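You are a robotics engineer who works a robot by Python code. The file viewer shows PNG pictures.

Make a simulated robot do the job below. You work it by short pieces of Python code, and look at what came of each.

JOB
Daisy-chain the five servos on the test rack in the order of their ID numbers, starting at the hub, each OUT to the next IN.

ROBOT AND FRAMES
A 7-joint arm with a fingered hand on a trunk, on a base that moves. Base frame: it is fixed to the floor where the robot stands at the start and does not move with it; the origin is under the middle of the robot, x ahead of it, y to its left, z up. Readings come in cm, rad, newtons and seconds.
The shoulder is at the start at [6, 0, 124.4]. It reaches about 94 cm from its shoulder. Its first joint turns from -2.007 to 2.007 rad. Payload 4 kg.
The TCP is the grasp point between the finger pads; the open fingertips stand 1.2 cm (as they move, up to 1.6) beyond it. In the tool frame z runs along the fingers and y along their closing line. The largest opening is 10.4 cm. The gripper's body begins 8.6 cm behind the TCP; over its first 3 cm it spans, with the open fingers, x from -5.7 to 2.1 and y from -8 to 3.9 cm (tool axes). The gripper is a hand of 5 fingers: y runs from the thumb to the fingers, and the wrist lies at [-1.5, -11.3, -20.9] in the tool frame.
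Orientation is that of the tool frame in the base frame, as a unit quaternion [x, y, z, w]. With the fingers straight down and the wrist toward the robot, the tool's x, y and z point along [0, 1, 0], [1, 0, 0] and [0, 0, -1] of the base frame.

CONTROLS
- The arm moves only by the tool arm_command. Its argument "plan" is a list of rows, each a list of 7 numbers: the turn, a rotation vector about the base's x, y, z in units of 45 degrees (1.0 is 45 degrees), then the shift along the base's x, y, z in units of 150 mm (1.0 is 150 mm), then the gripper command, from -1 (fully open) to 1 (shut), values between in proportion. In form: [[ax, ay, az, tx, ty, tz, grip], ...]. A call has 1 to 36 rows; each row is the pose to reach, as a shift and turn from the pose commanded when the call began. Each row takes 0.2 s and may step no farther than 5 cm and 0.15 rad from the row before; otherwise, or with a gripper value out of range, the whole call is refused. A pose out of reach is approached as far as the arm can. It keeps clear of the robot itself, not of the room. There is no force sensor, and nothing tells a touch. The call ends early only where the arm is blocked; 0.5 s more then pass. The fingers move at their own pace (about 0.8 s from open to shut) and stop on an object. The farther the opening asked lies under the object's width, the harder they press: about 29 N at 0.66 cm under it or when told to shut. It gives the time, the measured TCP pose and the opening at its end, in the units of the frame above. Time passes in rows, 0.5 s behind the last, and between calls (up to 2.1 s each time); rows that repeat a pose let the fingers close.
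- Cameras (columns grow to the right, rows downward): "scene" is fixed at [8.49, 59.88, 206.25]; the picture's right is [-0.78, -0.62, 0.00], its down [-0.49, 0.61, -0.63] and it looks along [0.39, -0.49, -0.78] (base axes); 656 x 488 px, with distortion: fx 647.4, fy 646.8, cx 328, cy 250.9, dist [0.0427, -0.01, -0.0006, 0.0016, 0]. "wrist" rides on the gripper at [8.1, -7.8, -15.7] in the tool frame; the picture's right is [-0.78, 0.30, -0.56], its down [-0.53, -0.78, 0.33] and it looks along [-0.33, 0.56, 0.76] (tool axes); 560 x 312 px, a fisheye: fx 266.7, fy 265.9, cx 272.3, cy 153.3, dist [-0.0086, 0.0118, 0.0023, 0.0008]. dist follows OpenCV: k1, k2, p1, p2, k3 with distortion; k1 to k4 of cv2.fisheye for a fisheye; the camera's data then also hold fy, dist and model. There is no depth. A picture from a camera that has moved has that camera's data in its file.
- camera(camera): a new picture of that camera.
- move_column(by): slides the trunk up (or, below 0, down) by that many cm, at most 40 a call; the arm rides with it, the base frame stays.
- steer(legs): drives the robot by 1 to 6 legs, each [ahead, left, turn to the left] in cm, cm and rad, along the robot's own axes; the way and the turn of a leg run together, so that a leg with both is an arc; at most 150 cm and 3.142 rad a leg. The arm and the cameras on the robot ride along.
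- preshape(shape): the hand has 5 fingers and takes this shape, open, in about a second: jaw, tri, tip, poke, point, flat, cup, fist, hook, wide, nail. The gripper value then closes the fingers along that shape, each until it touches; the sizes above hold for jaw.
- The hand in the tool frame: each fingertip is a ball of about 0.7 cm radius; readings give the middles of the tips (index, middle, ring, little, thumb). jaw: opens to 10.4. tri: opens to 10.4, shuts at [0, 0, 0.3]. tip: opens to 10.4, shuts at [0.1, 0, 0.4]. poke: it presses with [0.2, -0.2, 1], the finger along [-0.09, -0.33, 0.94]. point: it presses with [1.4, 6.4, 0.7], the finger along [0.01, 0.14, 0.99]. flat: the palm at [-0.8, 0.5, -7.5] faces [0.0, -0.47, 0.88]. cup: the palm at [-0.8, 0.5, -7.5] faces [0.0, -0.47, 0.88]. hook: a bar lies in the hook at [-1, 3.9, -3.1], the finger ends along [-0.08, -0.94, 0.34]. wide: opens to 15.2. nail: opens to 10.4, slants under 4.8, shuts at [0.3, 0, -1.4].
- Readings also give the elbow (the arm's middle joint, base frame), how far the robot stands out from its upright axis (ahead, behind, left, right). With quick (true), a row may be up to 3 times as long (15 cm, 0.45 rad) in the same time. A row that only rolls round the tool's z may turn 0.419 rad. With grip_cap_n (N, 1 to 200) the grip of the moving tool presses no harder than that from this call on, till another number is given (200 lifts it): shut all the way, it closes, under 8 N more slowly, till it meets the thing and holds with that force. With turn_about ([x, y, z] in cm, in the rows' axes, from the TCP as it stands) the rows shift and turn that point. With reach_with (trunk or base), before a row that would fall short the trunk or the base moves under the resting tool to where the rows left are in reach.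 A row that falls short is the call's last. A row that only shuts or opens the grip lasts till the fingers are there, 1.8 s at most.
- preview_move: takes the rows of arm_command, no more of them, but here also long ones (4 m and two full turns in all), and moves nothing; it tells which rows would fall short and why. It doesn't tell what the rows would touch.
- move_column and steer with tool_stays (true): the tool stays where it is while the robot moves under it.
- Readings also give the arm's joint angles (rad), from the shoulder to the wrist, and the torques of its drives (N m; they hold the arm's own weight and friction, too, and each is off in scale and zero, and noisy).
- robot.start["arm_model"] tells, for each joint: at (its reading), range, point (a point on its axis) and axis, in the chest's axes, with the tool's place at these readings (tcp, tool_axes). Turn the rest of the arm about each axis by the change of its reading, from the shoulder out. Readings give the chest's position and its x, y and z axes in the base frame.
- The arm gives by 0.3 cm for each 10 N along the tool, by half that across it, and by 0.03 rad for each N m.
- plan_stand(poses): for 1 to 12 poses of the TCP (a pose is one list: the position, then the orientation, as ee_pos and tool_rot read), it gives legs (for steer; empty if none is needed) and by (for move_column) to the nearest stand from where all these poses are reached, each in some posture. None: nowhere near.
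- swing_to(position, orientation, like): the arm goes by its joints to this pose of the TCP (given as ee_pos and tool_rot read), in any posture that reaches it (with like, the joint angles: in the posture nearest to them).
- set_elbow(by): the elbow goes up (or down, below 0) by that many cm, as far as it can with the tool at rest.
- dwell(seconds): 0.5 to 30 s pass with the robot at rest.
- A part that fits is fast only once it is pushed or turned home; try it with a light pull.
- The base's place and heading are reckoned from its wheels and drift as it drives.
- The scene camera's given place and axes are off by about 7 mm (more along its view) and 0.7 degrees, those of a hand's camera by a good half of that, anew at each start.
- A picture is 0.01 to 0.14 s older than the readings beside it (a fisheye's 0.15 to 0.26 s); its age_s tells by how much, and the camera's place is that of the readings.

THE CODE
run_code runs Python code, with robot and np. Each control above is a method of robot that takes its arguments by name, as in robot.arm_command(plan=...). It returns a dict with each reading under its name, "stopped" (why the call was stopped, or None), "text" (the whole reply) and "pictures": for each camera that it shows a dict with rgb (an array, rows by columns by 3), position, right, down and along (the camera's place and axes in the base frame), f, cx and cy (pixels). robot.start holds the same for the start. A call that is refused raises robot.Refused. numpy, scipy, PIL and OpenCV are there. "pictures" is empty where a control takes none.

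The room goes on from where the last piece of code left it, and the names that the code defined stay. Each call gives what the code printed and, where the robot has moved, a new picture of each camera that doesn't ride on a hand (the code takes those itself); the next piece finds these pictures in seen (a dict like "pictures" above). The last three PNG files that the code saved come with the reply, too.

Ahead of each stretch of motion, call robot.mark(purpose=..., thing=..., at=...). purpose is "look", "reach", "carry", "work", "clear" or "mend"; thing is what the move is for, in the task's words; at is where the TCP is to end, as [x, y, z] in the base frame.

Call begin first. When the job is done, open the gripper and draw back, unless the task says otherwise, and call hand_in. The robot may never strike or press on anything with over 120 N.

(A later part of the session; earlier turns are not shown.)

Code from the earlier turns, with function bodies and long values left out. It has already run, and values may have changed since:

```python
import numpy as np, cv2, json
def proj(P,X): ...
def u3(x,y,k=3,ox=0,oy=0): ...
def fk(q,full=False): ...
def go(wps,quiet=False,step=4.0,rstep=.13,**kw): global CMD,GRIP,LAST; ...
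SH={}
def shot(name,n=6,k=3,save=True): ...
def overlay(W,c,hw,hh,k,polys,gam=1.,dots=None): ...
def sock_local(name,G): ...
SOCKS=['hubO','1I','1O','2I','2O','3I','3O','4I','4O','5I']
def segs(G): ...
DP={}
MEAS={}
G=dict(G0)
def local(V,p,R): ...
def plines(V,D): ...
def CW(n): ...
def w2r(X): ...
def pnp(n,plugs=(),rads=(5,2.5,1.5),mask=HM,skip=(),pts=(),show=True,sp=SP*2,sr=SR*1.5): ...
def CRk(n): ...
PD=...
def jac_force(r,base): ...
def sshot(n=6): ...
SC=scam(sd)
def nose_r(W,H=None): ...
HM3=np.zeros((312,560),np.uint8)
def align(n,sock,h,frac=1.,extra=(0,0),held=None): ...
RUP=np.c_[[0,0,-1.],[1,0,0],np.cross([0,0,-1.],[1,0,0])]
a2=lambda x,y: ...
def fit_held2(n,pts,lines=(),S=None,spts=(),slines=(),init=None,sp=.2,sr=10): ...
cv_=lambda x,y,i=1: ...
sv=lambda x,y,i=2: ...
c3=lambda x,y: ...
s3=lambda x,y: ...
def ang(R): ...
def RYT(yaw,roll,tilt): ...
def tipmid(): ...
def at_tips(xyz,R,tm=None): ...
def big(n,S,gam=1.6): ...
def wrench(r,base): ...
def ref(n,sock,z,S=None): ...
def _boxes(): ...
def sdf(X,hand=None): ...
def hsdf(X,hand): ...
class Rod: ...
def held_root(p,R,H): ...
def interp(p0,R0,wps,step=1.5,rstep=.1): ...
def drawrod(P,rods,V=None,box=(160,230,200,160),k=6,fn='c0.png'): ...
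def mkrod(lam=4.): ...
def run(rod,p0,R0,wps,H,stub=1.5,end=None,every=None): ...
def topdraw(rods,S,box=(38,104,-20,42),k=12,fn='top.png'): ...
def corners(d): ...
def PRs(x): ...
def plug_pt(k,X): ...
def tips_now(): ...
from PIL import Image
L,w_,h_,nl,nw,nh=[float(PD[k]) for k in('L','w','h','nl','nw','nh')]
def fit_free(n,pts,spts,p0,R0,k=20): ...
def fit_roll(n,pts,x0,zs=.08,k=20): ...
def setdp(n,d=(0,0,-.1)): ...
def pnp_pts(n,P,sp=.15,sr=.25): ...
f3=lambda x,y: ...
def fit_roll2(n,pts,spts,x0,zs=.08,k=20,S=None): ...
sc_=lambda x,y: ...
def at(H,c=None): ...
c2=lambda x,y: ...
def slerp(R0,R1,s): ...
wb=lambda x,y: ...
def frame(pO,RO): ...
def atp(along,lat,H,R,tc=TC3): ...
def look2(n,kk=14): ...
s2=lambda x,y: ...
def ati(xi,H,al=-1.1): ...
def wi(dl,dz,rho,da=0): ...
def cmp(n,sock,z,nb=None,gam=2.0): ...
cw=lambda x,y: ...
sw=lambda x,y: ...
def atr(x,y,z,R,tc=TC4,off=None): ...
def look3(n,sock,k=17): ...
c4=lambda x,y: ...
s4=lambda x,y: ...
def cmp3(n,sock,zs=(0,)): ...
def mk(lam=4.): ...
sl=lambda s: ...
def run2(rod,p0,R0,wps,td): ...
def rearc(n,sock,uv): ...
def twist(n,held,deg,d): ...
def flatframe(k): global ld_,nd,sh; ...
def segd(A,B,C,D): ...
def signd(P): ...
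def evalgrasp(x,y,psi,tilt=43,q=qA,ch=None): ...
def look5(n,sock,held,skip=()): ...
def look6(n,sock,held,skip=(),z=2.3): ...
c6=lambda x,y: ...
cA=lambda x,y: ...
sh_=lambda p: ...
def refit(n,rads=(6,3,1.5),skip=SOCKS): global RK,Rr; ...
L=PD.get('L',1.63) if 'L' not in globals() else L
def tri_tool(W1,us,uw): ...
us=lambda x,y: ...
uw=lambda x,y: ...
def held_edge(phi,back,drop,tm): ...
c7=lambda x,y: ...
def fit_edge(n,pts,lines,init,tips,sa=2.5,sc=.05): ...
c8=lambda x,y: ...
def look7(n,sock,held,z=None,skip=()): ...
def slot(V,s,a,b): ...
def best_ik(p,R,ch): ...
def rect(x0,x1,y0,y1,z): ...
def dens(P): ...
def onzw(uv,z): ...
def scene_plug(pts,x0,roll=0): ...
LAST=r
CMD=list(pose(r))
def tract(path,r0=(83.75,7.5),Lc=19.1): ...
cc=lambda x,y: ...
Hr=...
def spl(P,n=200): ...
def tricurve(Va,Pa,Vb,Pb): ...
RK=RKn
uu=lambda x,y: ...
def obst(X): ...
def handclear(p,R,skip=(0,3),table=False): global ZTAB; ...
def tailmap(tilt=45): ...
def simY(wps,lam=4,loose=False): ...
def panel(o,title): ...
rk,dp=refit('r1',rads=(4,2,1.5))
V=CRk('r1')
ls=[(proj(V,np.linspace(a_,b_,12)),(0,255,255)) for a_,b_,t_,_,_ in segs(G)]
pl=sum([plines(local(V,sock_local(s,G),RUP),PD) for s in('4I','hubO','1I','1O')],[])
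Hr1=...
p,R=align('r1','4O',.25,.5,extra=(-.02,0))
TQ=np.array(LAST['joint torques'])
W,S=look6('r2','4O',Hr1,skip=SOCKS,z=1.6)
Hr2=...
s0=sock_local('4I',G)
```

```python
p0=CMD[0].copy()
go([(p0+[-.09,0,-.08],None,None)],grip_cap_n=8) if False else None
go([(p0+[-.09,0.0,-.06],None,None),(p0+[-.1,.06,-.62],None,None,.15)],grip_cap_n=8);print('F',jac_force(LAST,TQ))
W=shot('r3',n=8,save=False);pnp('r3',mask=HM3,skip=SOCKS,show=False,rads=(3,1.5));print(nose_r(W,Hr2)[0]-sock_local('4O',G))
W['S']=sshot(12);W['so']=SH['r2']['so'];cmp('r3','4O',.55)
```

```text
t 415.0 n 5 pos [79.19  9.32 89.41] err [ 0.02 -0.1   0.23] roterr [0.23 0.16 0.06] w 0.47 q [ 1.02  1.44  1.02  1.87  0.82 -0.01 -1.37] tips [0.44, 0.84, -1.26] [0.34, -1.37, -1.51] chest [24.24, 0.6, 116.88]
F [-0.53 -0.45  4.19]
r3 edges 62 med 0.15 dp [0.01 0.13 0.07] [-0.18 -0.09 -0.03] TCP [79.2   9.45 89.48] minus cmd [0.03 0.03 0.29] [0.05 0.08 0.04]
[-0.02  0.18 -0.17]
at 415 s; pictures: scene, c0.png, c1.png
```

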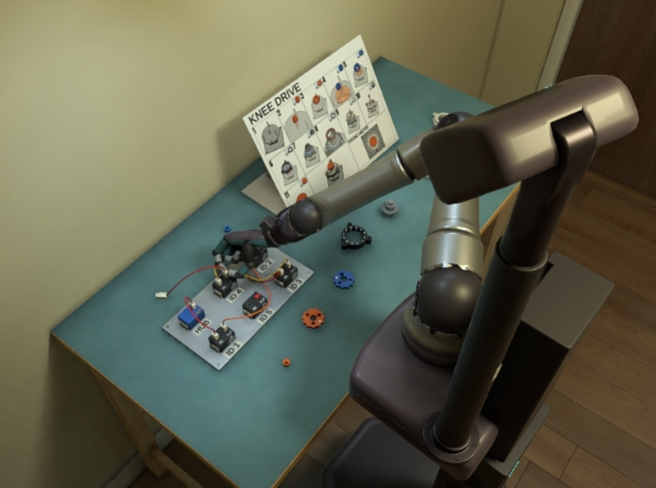

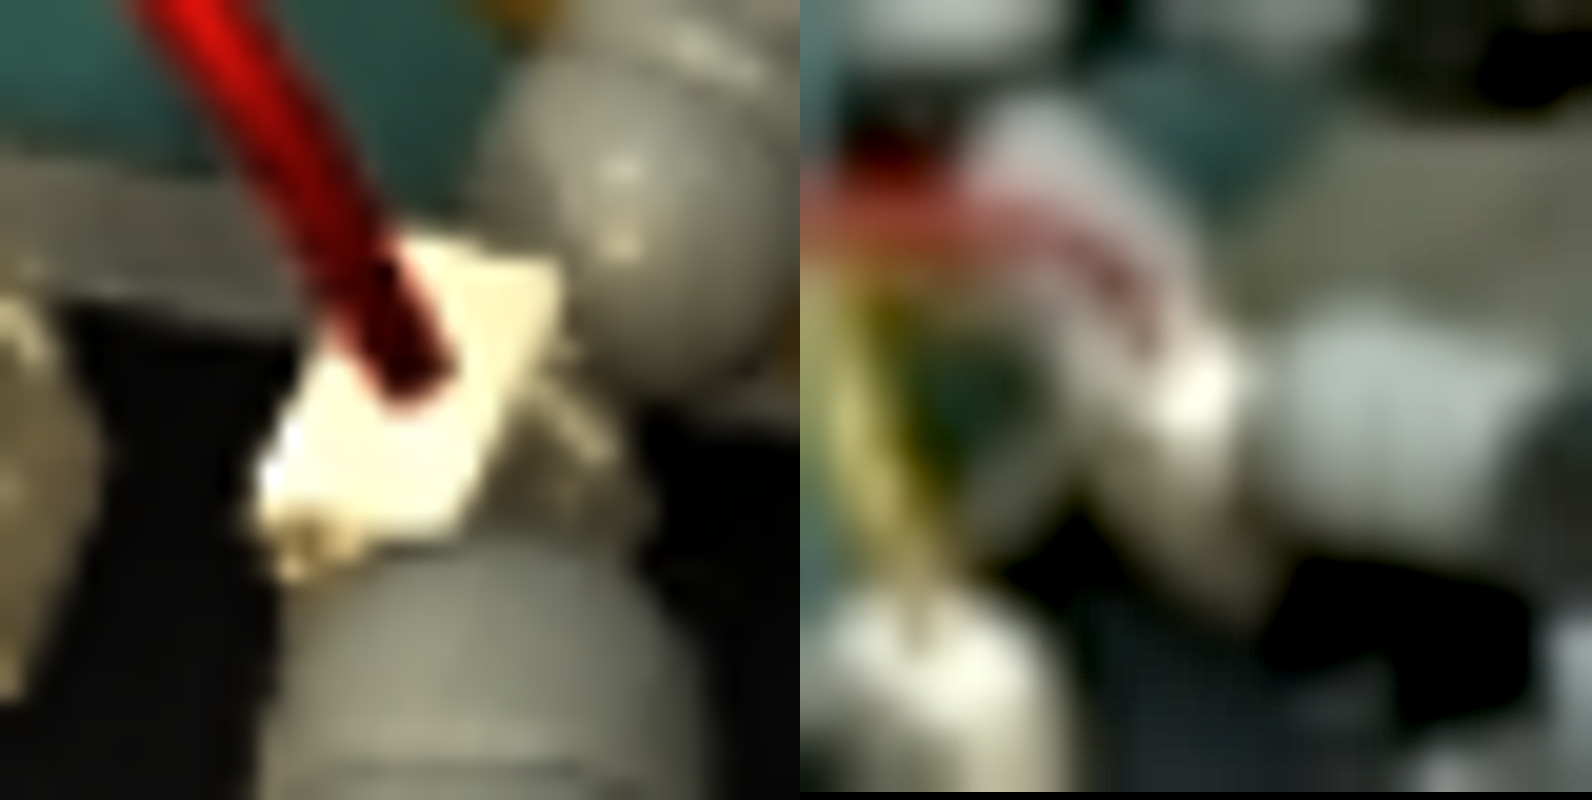

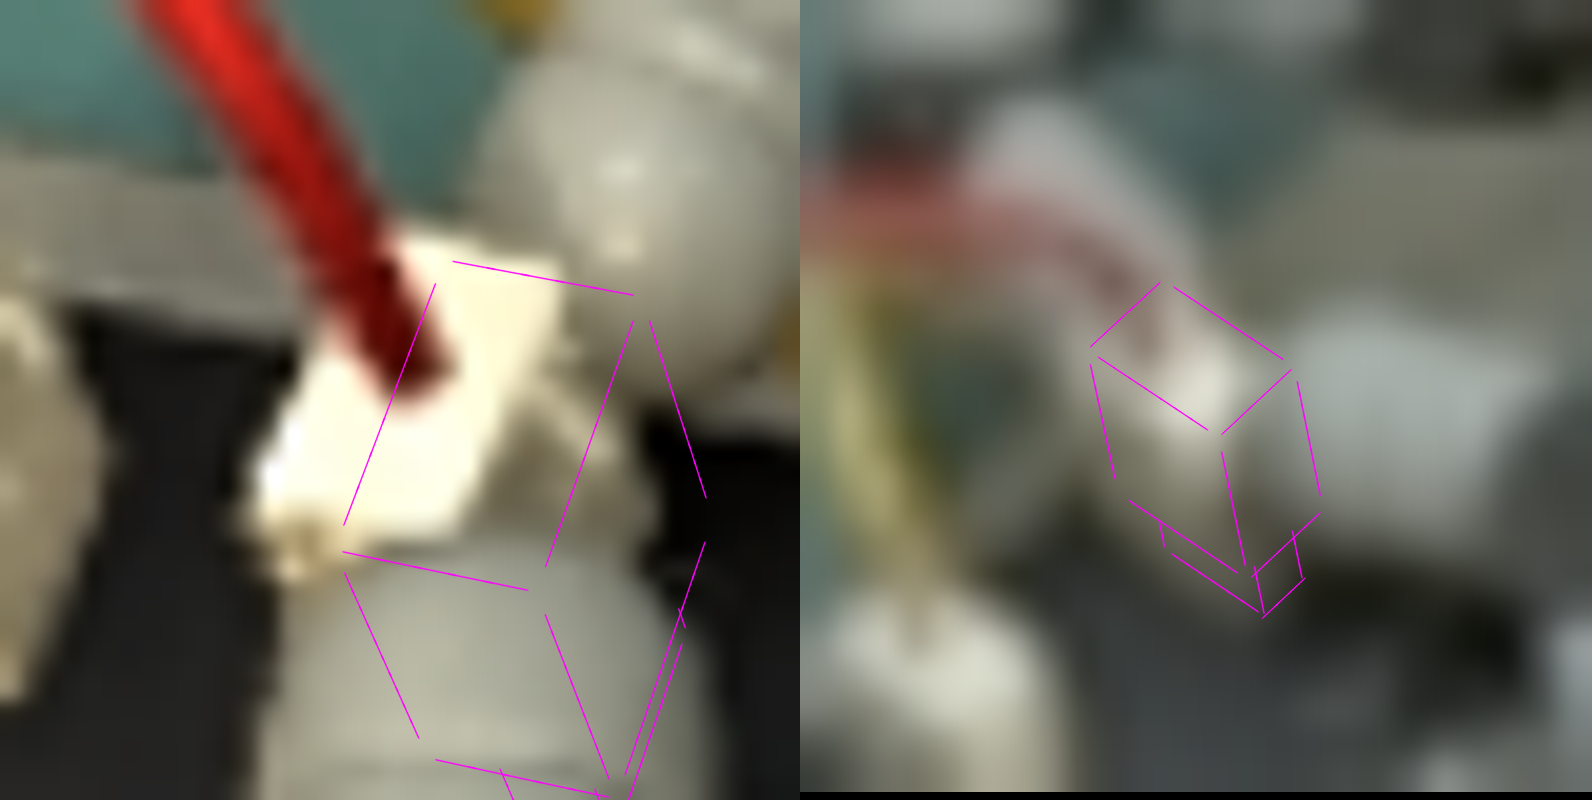

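```python
p0=CMD[0].copy()
robot.mark(purpose='mend',thing='red lead plug on the rim of ID 4 OUT',at=[float(x) for x in p0+[0,-.15,.5]])
go([(p0+[0,-.03,.35],None,None),(p0+[0,-.16,.52],None,None)],grip_cap_n=8);print('F',jac_force(LAST,TQ))
W,S=look6('r4','4O',Hr2,skip=SOCKS,z=1.6);print(W['tips'][[0,4]])
```

```text
t 416.0 n 2 pos [79.28  9.36 89.69] err [ 0.11  0.1  -0.01] roterr [0.23 0.16 0.06] w 0.26 q [ 1.02  1.42  1.02  1.87  0.82 -0.01 -1.36] tips [0.46, 0.8, -1.21] [0.33, -1.44, -1.45] chest [24.16, 0.58, 116.82]
F [ 1.94  2.11 -2.04]
r4 edges 63 med 0.17 dp [-0.05  0.08  0.07] [-0.22 -0.05 -0.08] TCP [79.23  9.44 89.76] minus cmd [0.06 0.18 0.06] [ 0.    0.11 -0.01]
nose rel socket [0.01 0.17 0.11] axis [ 0.   -0.04 -1.  ] width [ 1.   -0.03  0.  ]
[[ 0.46  0.8  -1.21]
 [ 0.33 -1.44 -1.45]]
at 416 s; pictures: scene, c0.png, c1.png
```

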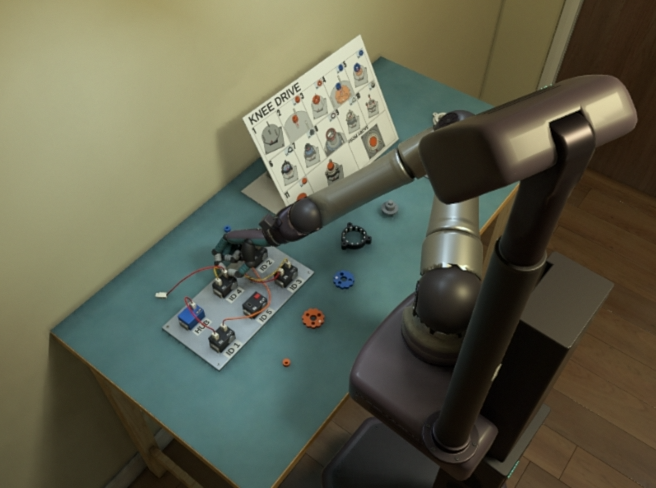

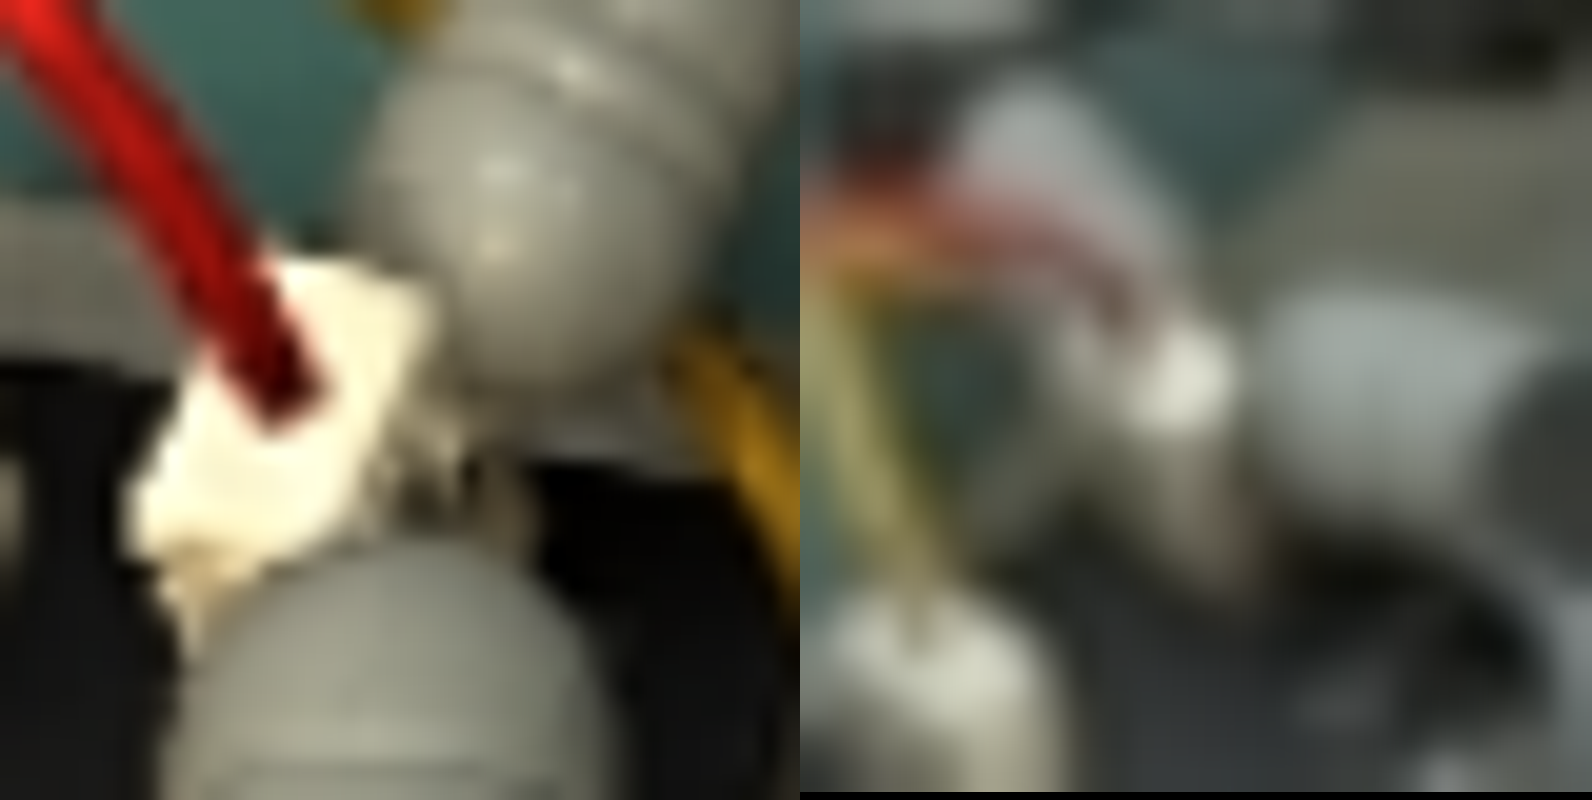

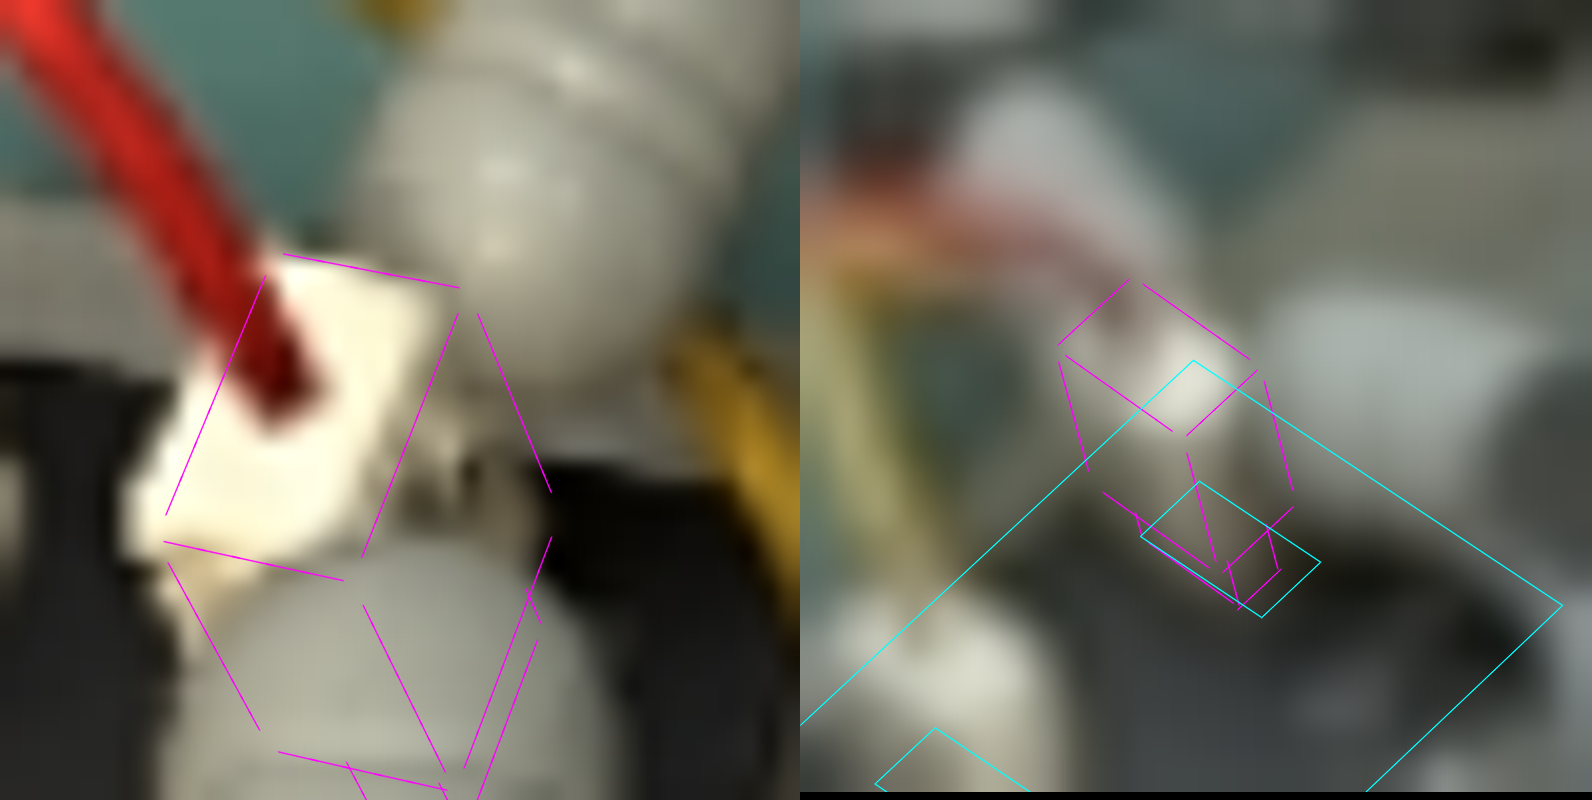

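```python
Hr4=fit_held2('r4',[((-L,w_,-h_),c6(255,245),.7),((-L,w_,h_),c6(445,290),.5),((-L,-w_,-h_),c6(122,540),.5),((-L,-w_,h_),c6(325,565),.7),((0,w_,h_),c6(545,515),.8)],lines=[((-L,-w_,-h_),(0,-w_,-h_),c6(182,650),.6)],S=S,spts=[((-L,0,0),s3(1150,360),.4),((nl,0,0),s3(1215,570),.7)],init=Hr2)
print(nose_r(W,Hr4)[0]-sock_local('4O',G))
for n in('r1','r2','r3','r4'): print(n,SH[n]['tips'].ravel())
```

```text
res [-0.2  0.4 -0.2 -0.2  0.4 -0.7 -0.3  0.9 -0.3  0.4  0.6  0.1  0.2 -0.1 -0.4]
rot(roll,pitch,yaw) [ 0.66 -0.73 -1.1 ] sd [0.06 0.06 0.08] [1.88 1.94 1.79]
in rack: shoulder [ 4.45 -1.04  0.89] nose tip [ 4.43 -1.08  0.16] axis [-0.02 -0.05 -1.  ] width dir [ 1.   -0.04 -0.02]
tips in plug [-1.34  1.09  0.3  -1.35 -1.14  0.66]
[-0.07  0.22  0.16]
r1 [ 0.44  0.84 -1.26 -0.76 -0.4  -5.4  -2.48 -0.62 -6.04 -3.6  -0.71 -6.68  0.13 -1.46 -1.51]
r2 [ 0.44  0.84 -1.26 -0.76 -0.4  -5.4  -2.48 -0.62 -6.04 -3.6  -0.71 -6.68  0.34 -1.52 -1.55]
r3 [ 0.44  0.84 -1.26 -0.72 -0.35 -5.71 -2.53 -0.56 -6.38 -3.72 -0.66 -6.91  0.34 -1.37 -1.51]
r4 [ 0.46  0.8  -1.21 -0.79 -0.22 -5.58 -2.51 -0.49 -6.31 -3.59 -0.62 -6.89  0.33 -1.44 -1.45]
at 416 s; pictures: c1.png
```

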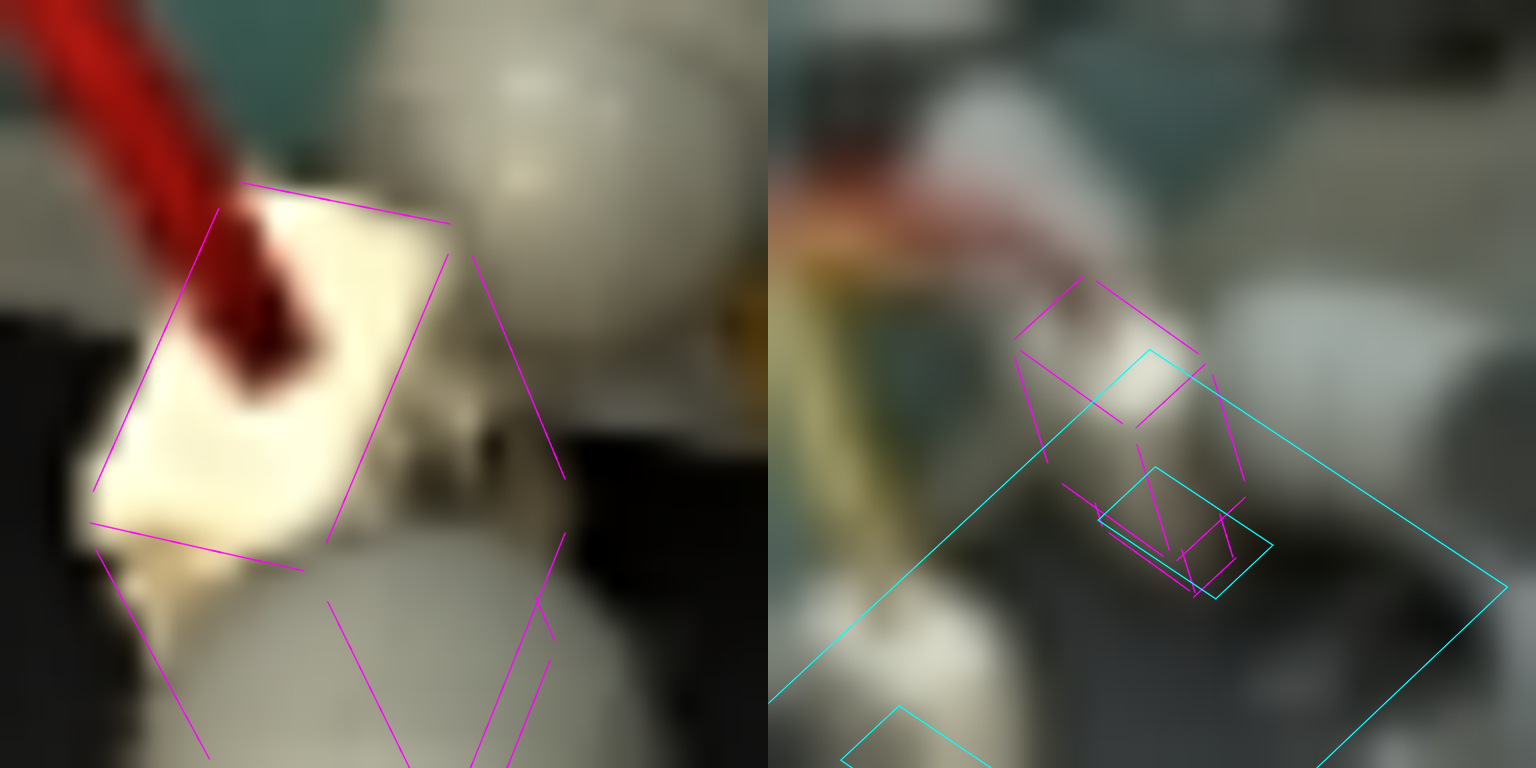

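```python
p,R=align('r4','4O',.2,.5,extra=(-.02,0))
robot.mark(purpose='work',thing='last red lead plug into ID 4 OUT',at=[float(x) for x in p-[0,0,1.0]])
go([(p+[0,0,.08],R,None),(p,R,None)],grip_cap_n=8)
TQ=np.array(LAST['joint torques'])
W,S=look6('r5','4O',Hr4,skip=SOCKS,z=1.6);print(W['tips'][[0,4]])
```

```text
turn [ 1.55 -0.41  1.11] nose shift [ 0.06 -0.22  0.04]
t 417.1 n 2 pos [79.2   9.03 89.71] err [-0.02  0.01 -0.04] roterr [ 0.18  0.13 -0.1 ] w 0.26 q [ 1.02  1.42  0.99  1.85  0.82  0.05 -1.36] tips [0.46, 0.8, -1.21] [0.33, -1.44, -1.45] chest [24.15, 0.57, 116.83]
r5 edges 63 med 0.19 dp [-0.01  0.12  0.11] [-0.09 -0.07  0.05] TCP [79.19  9.15 89.82] minus cmd [-0.03  0.12  0.07] [ 0.08  0.06 -0.05]
nose rel socket [-0.11 -0.06  0.21] axis [-0.01 -0.03 -1.  ] width [ 1.   -0.02 -0.01]
[[ 0.46  0.8  -1.21]
 [ 0.33 -1.44 -1.45]]
at 417 s; pictures: scene, c0.png, c1.png
```

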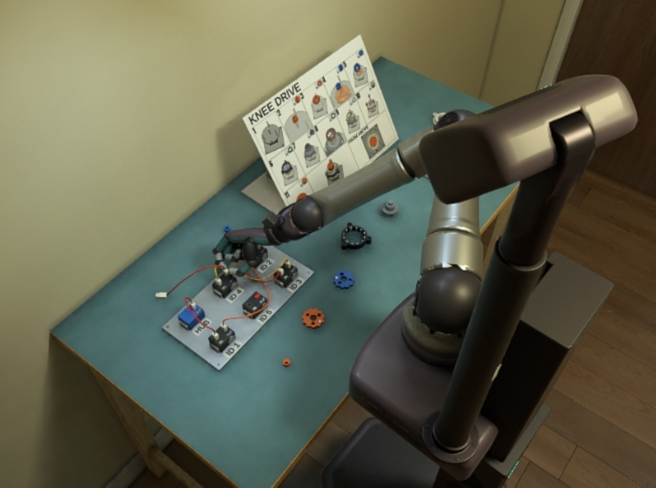

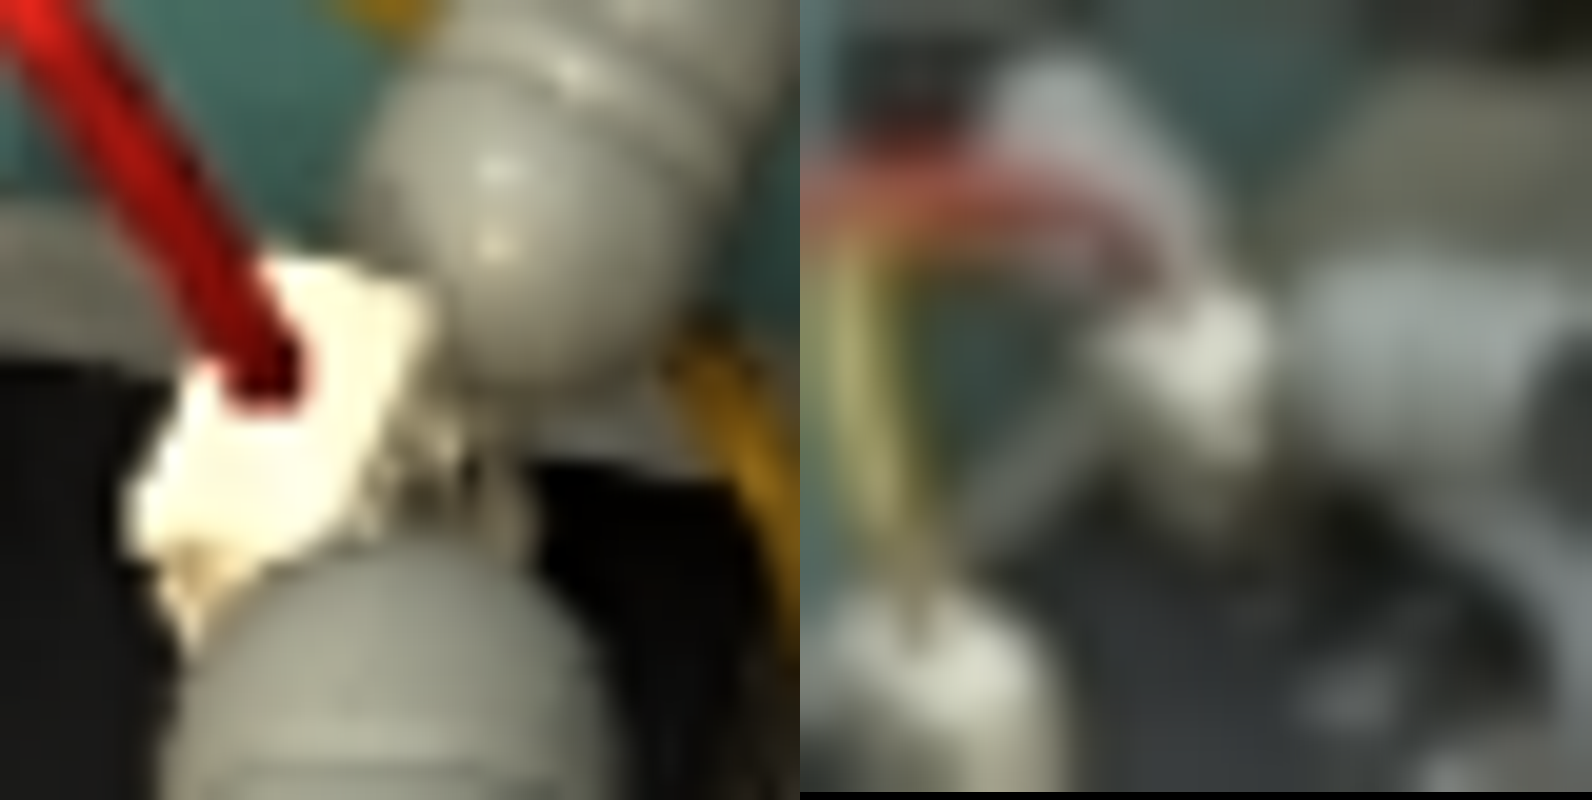

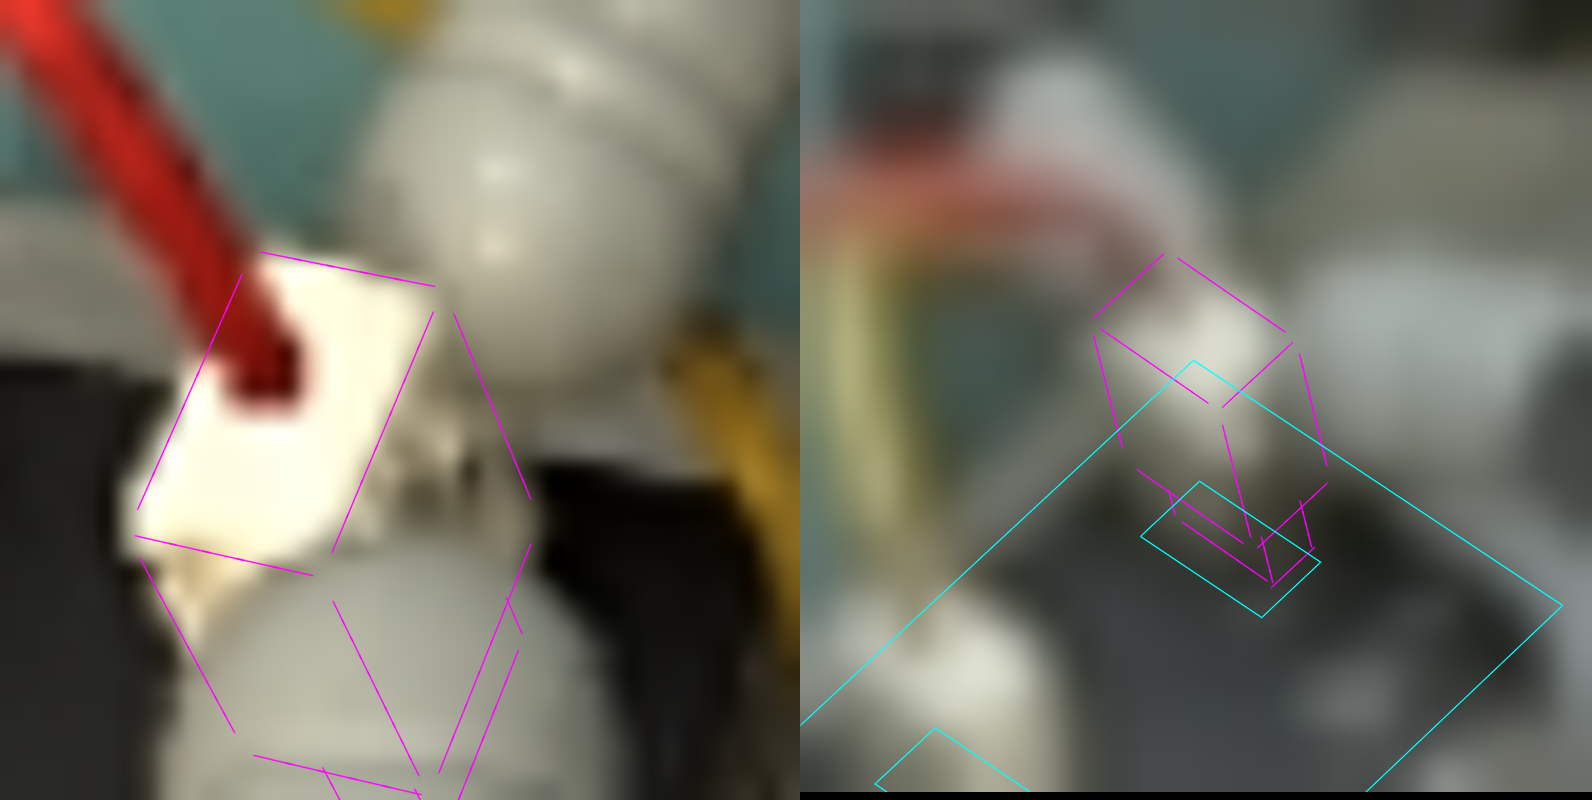

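```python
p0=CMD[0].copy()
go([(p0+[.08,.04,-.08],None,None),(p0+[.08,.04,-.62],None,None,.15)],grip_cap_n=8);print('F',jac_force(LAST,TQ))
W=shot('r6',n=8,save=False);pnp('r6',mask=HM3,skip=SOCKS,show=False,rads=(3,1.5));print(nose_r(W,Hr4)[0]-sock_local('4O',G))
W['S']=sshot(12);W['so']=SH['r2']['so'];cmp('r6','4O',.55)
```

```text
t 418.7 n 5 pos [79.22  8.94 89.29] err [-0.08 -0.12  0.16] roterr [-0.    0.09 -0.03] w 0.32 q [ 1.02  1.43  0.99  1.85  0.81  0.05 -1.36] tips [0.42, 0.82, -1.2] [0.33, -1.44, -1.45] chest [24.12, 0.56, 116.83]
F [ 0.09 -1.24  4.96]
r6 edges 62 med 0.16 dp [0.03 0.18 0.07] [-0.11 -0.04 -0.1 ] TCP [79.25  9.12 89.36] minus cmd [-0.05  0.05  0.23] [-0.11  0.04 -0.13]
[-0.05 -0.09 -0.25]
at 419 s; pictures: scene, c0.png, c1.png
```

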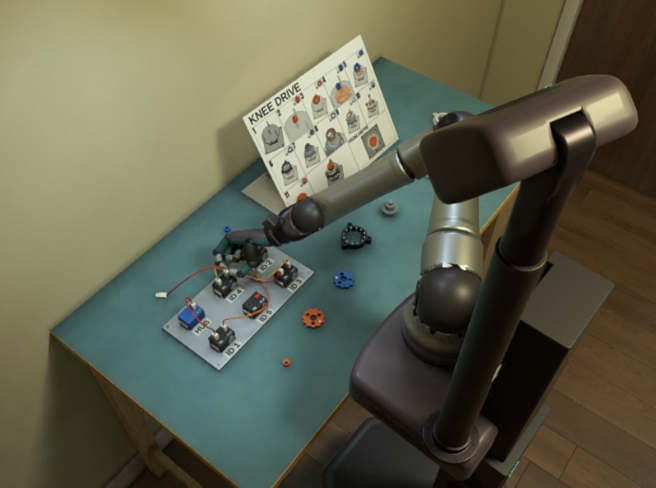

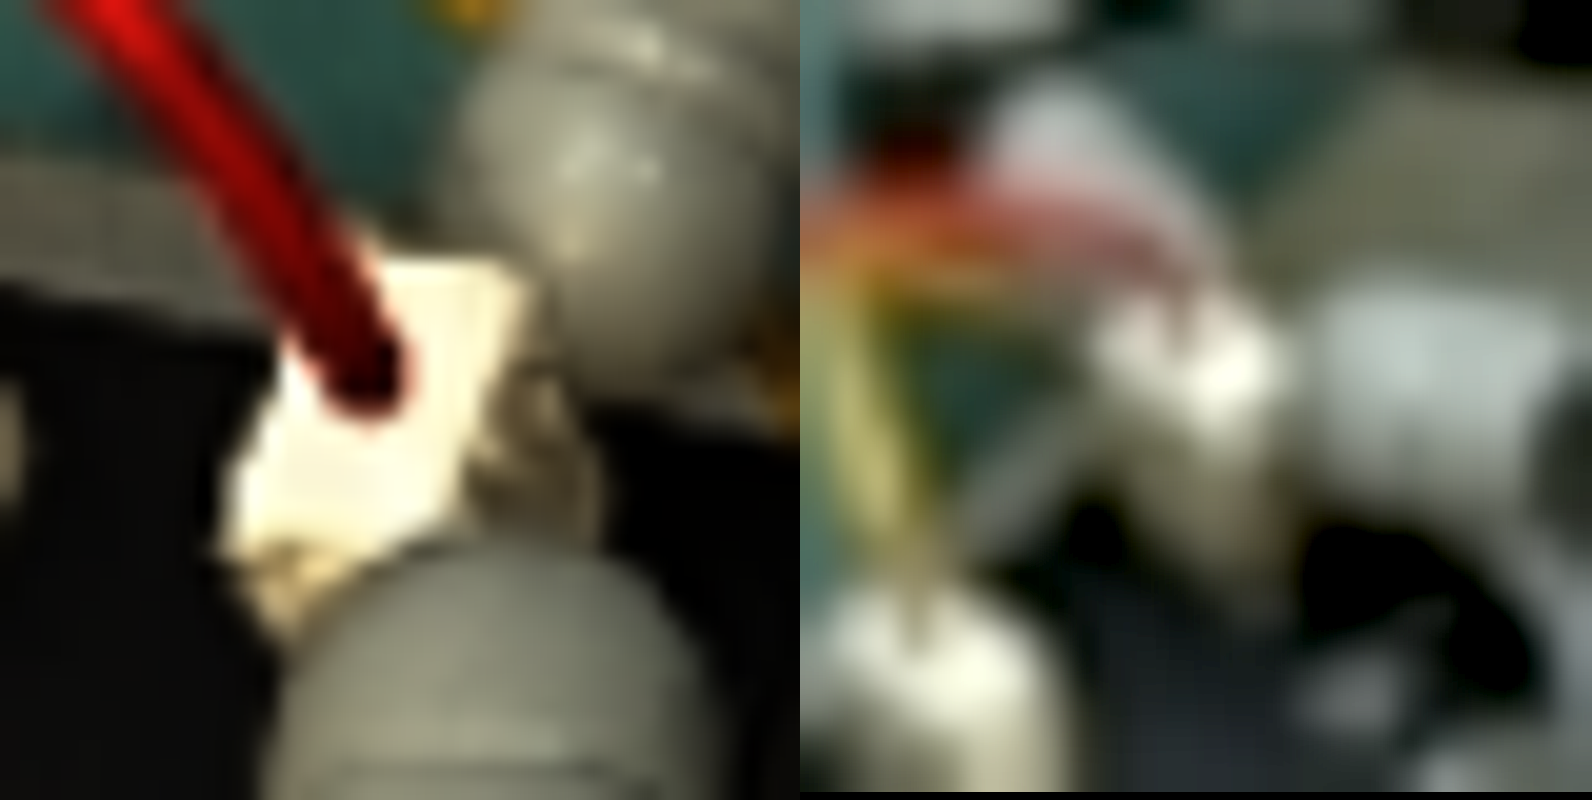

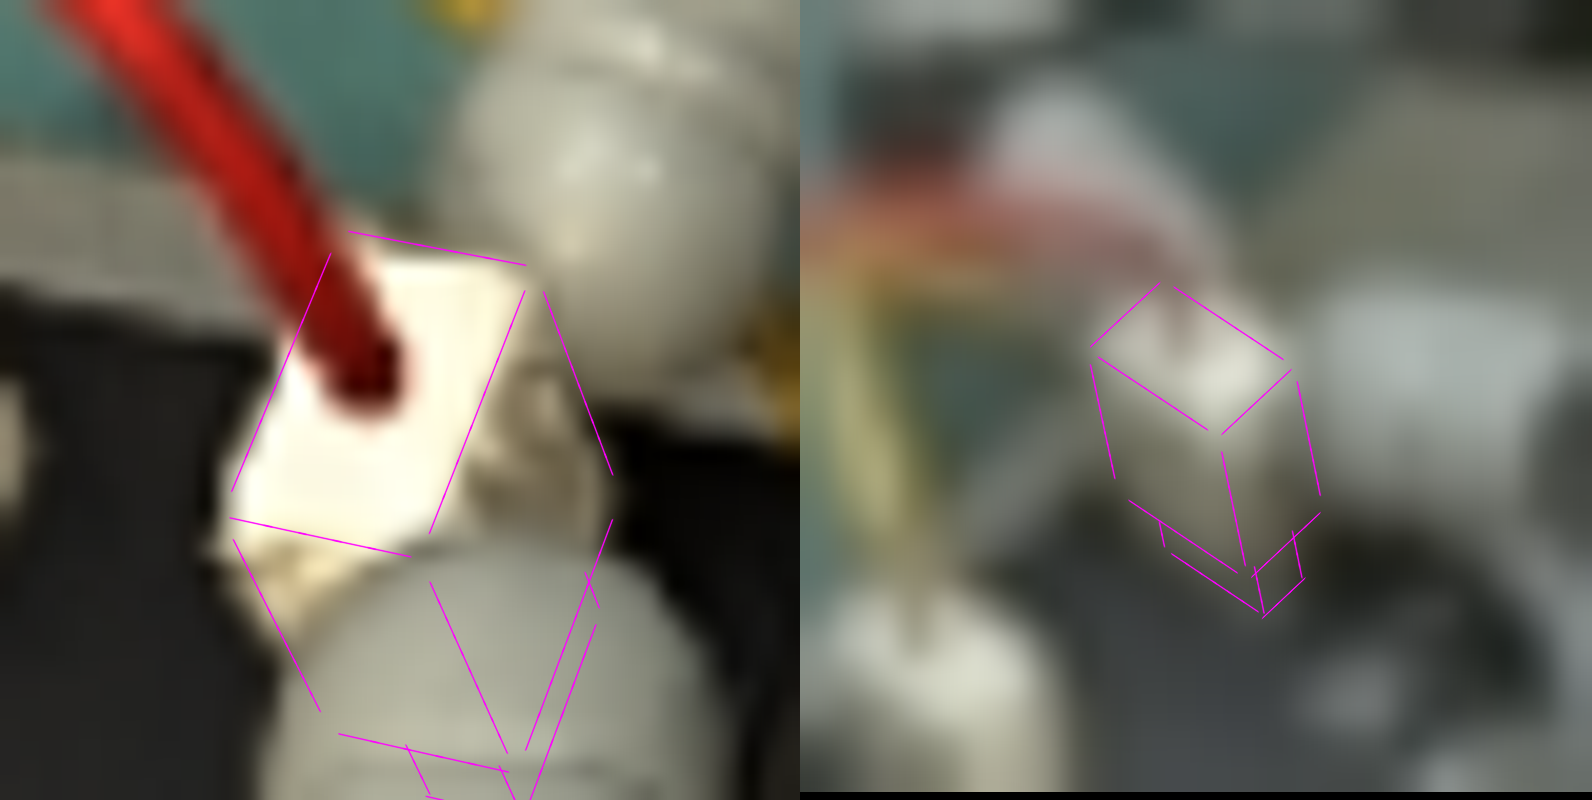

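```python
go([(CMD[0]+[.04,.06,-.62],None,None,.15)],grip_cap_n=13);print('F',jac_force(LAST,TQ))
W=shot('r7',n=8,save=False);pnp('r7',mask=HM3,skip=SOCKS,show=False,rads=(3,1.5));print(nose_r(W,Hr4)[0]-sock_local('4O',G))
W['S']=sshot(12);W['so']=SH['r2']['so'];cmp('r7','4O',.2)
t=w2r(W['vp']+W['tips']@W['vR'].T);print(t[[0,4]]-sock_local('4O',G),t[3]-sock_local('2I',G))
```

```text
t 420.2 n 5 pos [79.4   9.1  89.04] err [ 0.06 -0.02  0.53] roterr [-0.18 -0.1  -0.02] w 0.29 q [ 1.01  1.44  0.99  1.84  0.81  0.05 -1.37] tips [0.44, 0.83, -1.27] [0.42, -1.34, -1.53] chest [24.24, 0.45, 116.77]
F [-1.02 -3.02 13.29]
r7 edges 66 med 0.21 dp [-0.06  0.    0.13] [-0.09 -0.   -0.05] TCP [79.34  9.1  89.17] minus cmd [-0.   -0.02  0.66] [-0.27 -0.1  -0.07]
[ 0.04 -0.11 -0.44]
[[ 1.16 -0.42  1.67]
 [-1.01 -0.68  1.79]] [-0.02  0.37  2.46]
at 420 s; pictures: scene, c0.png, c1.png
```

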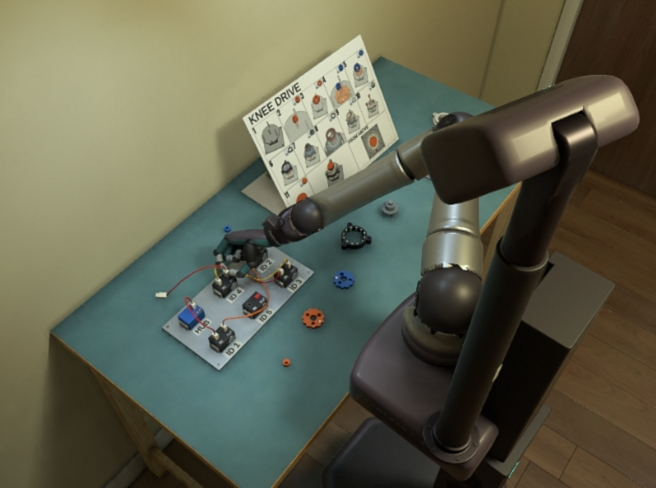

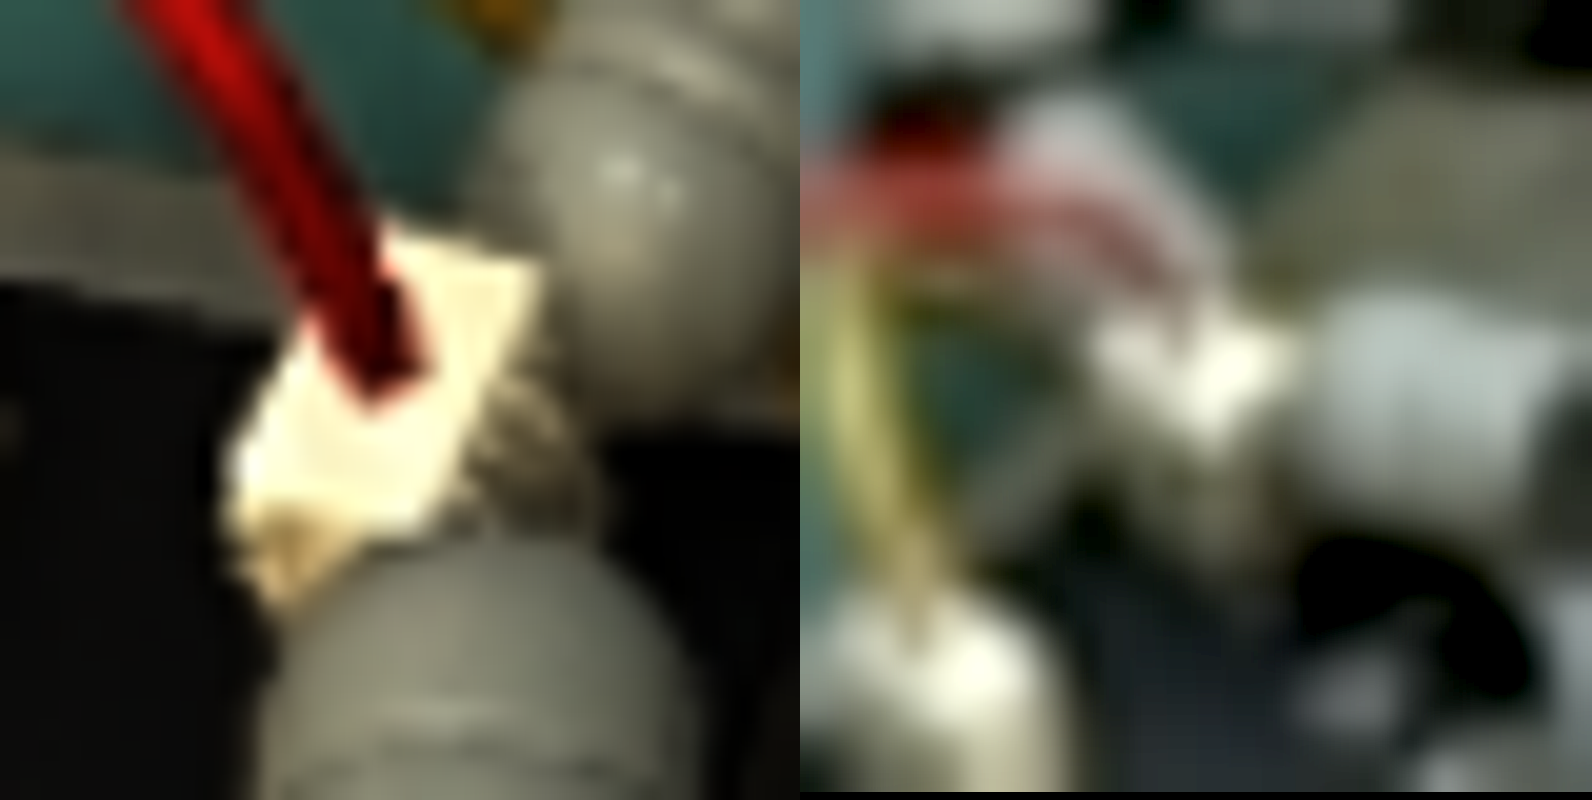

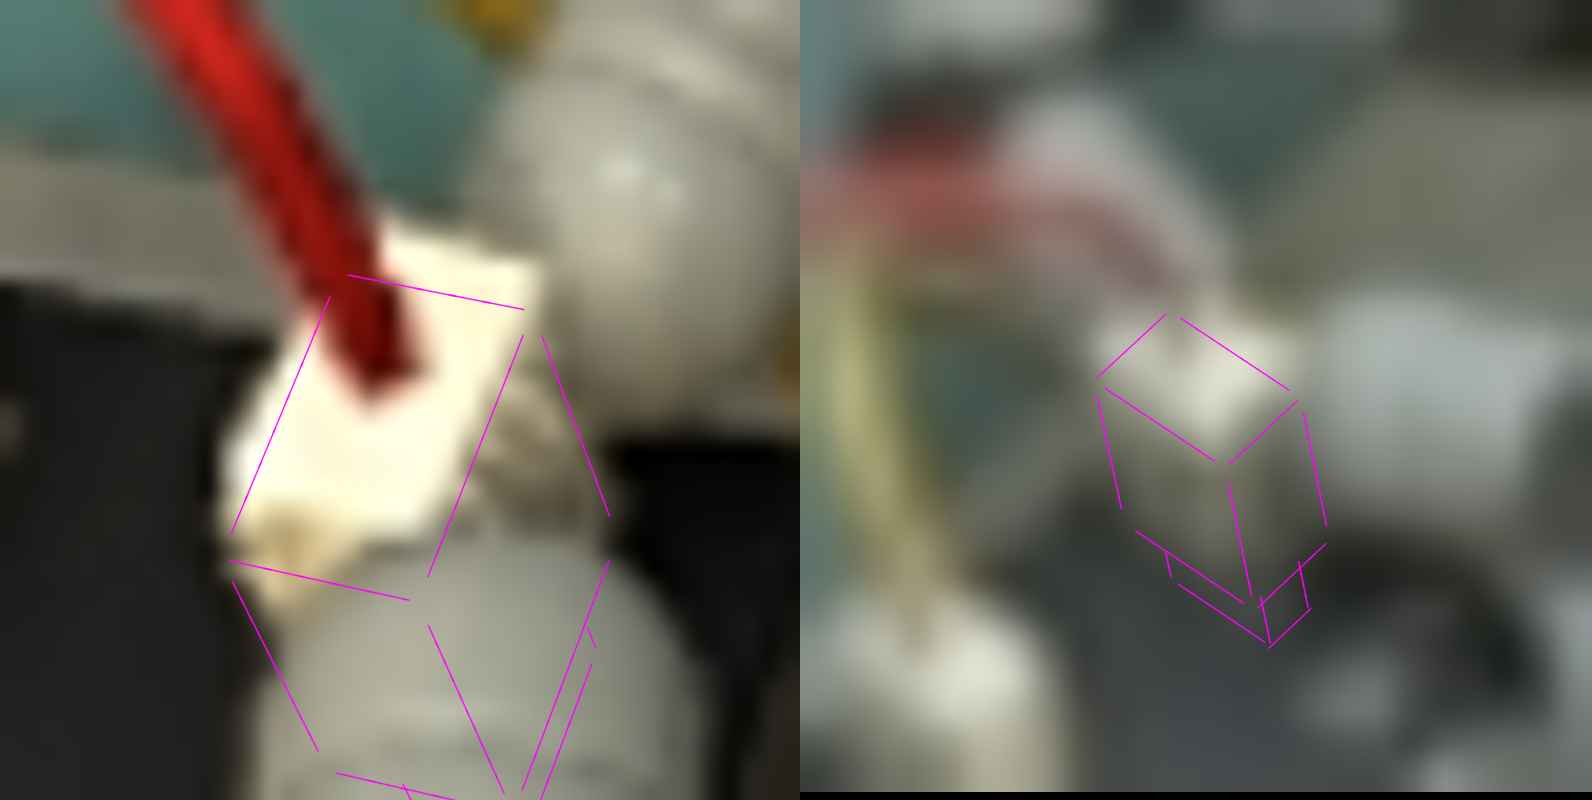

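```python
c9=lambda x,y:u3(x,y,20,243,176)
Hr7=fit_held2('r7',[((-L,w_,-h_),c9(378,222),.6),((-L,w_,h_),c9(548,262),.4),((-L,-w_,-h_),c9(222,495),.5),((-L,-w_,h_),c9(418,535),.5),((0,w_,h_),c9(612,495),.8)],lines=[((-L,-w_,-h_),(0,-w_,-h_),c9(275,610),.7)],S=W['S'],spts=[((-L,0,0),s3(1195,355),.4)],init=Hr4)
print(nose_r(W,Hr7)[0]-sock_local('4O',G));print(W['tips'])
q=np.array(LAST['joint angles']);p,R,pts_,axs=fk(q,True);J=np.c_[np.cross(axs,p-pts_)/100,axs];print(-np.linalg.lstsq(J,np.array(LAST['joint torques'])-TQ,rcond=None)[0])
print(np.round(W['rgb'][185:208,252:276].mean(2)).astype(int))
```

```text
res [-1.5 -0.6  0.5  0.   0.2 -0.4  0.2  0.9  0.7  0.6 -0.2 -0.8  0.1]
rot(roll,pitch,yaw) [ 1.37  2.99 -1.85] sd [0.06 0.07 0.09] [1.59 2.01 1.78]
in rack: shoulder [ 4.57 -1.32  0.42] nose tip [ 4.54 -1.3  -0.31] axis [-0.04  0.02 -1.  ] width dir [ 1.   -0.04 -0.04]
tips in plug [-1.3   1.07  0.33 -1.35 -1.09  0.68]
[ 0.04 -0.   -0.31]
[[ 0.44  0.83 -1.27]
 [-0.79 -0.26 -5.77]
 [-2.46 -0.42 -6.52]
 [-3.73 -0.5  -7.04]
 [ 0.42 -1.34 -1.53]]
[ 5.83 -8.57 17.54 -0.41  3.98  4.22]
[[128 130 126  95  68  78  75  59  75 109 106 103 103 113 134 143 150 165 184 191 196 203 203 194]
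 [129 130 131 114  90  73  80  66  79 116 143 118 105 109 128 138 146 159 175 190 194 197 196 190]
 [129 128 130 128 109  69  80  72  75 109 198 176 157 147 151 142 142 150 166 186 192 195 192 185]
 [129 129 129 133 121  78  76  74  64  91 236 245 238 220 204 172 157 156 162 180 187 193 191 181]
 [132 128 129 133 134 119  79  74  70  88 208 242 245 244 244 242 241 213 174 172 179 182 181 176]
 [136 135 134 133 135 132  80  68  68  65  86 209 244 243 242 240 243 215 163 153 166 171 169 163]
 [ 99 121 127 130 135 141 144  97  67  61  50 180 239 244 242 242 240 200 143 138 153 158 158 156]
 [ 62  83  87  88 104 157 209 128  65  60  52 157 226 245 243 243 226 182 137 129 142 147 148 148]
 [ 45  43  34  30  70 190 239 155  75  55  54 135 213 246 244 243 203 166 145 124 130 135 138 138]
 [ 49  48  38  60 128 246 248 213 133  56  58 113 196 246 245 232 182 144 124 110 119 126 129 129]
 [ 51  47  39 104 204 248 246 241 193 121 158 207 238 246 244 204 195 172 133 101 107 110 113 117]
 [ 50  43  62 146 244 247 243 245 235 207 231 246 247 246 236 179 165 164 157 117 106 101 101 104]
 [ 48  40 110 197 250 247 243 244 245 247 249 249 248 245 210 171 140 144 161 132 102  78  65  66]
 [ 44  41 162 246 249 248 243 242 244 246 248 248 248 237 175 172 146 131 131 127  91  40   8   8]
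 [ 44  39 177 252 249 248 244 242 243 244 246 248 247 221 150 128 133 134 125 116 106  51   9   8]
 [ 42  36 165 245 246 246 246 245 245 246 246 248 239 204 178 129 118 115 110 101 106  76  39  15]
 [ 45  65 178 232 215 211 224 235 242 245 248 247 210 162 149 141 117 103 102  94 104  78  41  15]
 [ 45  64 150 194 183 177 196 216 222 214 214 207 175 140 134 153 132 117 114 108 107  66  26  12]
 [ 43  38  98 154 180 175 195 204 188 148 138 145 152 157 160 160 155 151 147 140 120  65  21  10]
 [ 47  43 108 172 202 183 194 176 154 151 162 167 172 171 169 165 162 160 156 150 141 113  68  15]
 [ 49  42  50 109 192 185 168 160 161 167 174 177 179 178 176 170 167 164 160 153 147 137 112  69]
 [ 51  46  39  73 141 160 158 163 170 176 182 182 183 183 179 174 172 168 164 157 151 145 132 105]
 [ 50  49  42  57  99 144 159 169 177 182 185 186 186 184 180 177 173 170 166 162 154 148 139 124]]
at 420 s; pictures: c1.png
```

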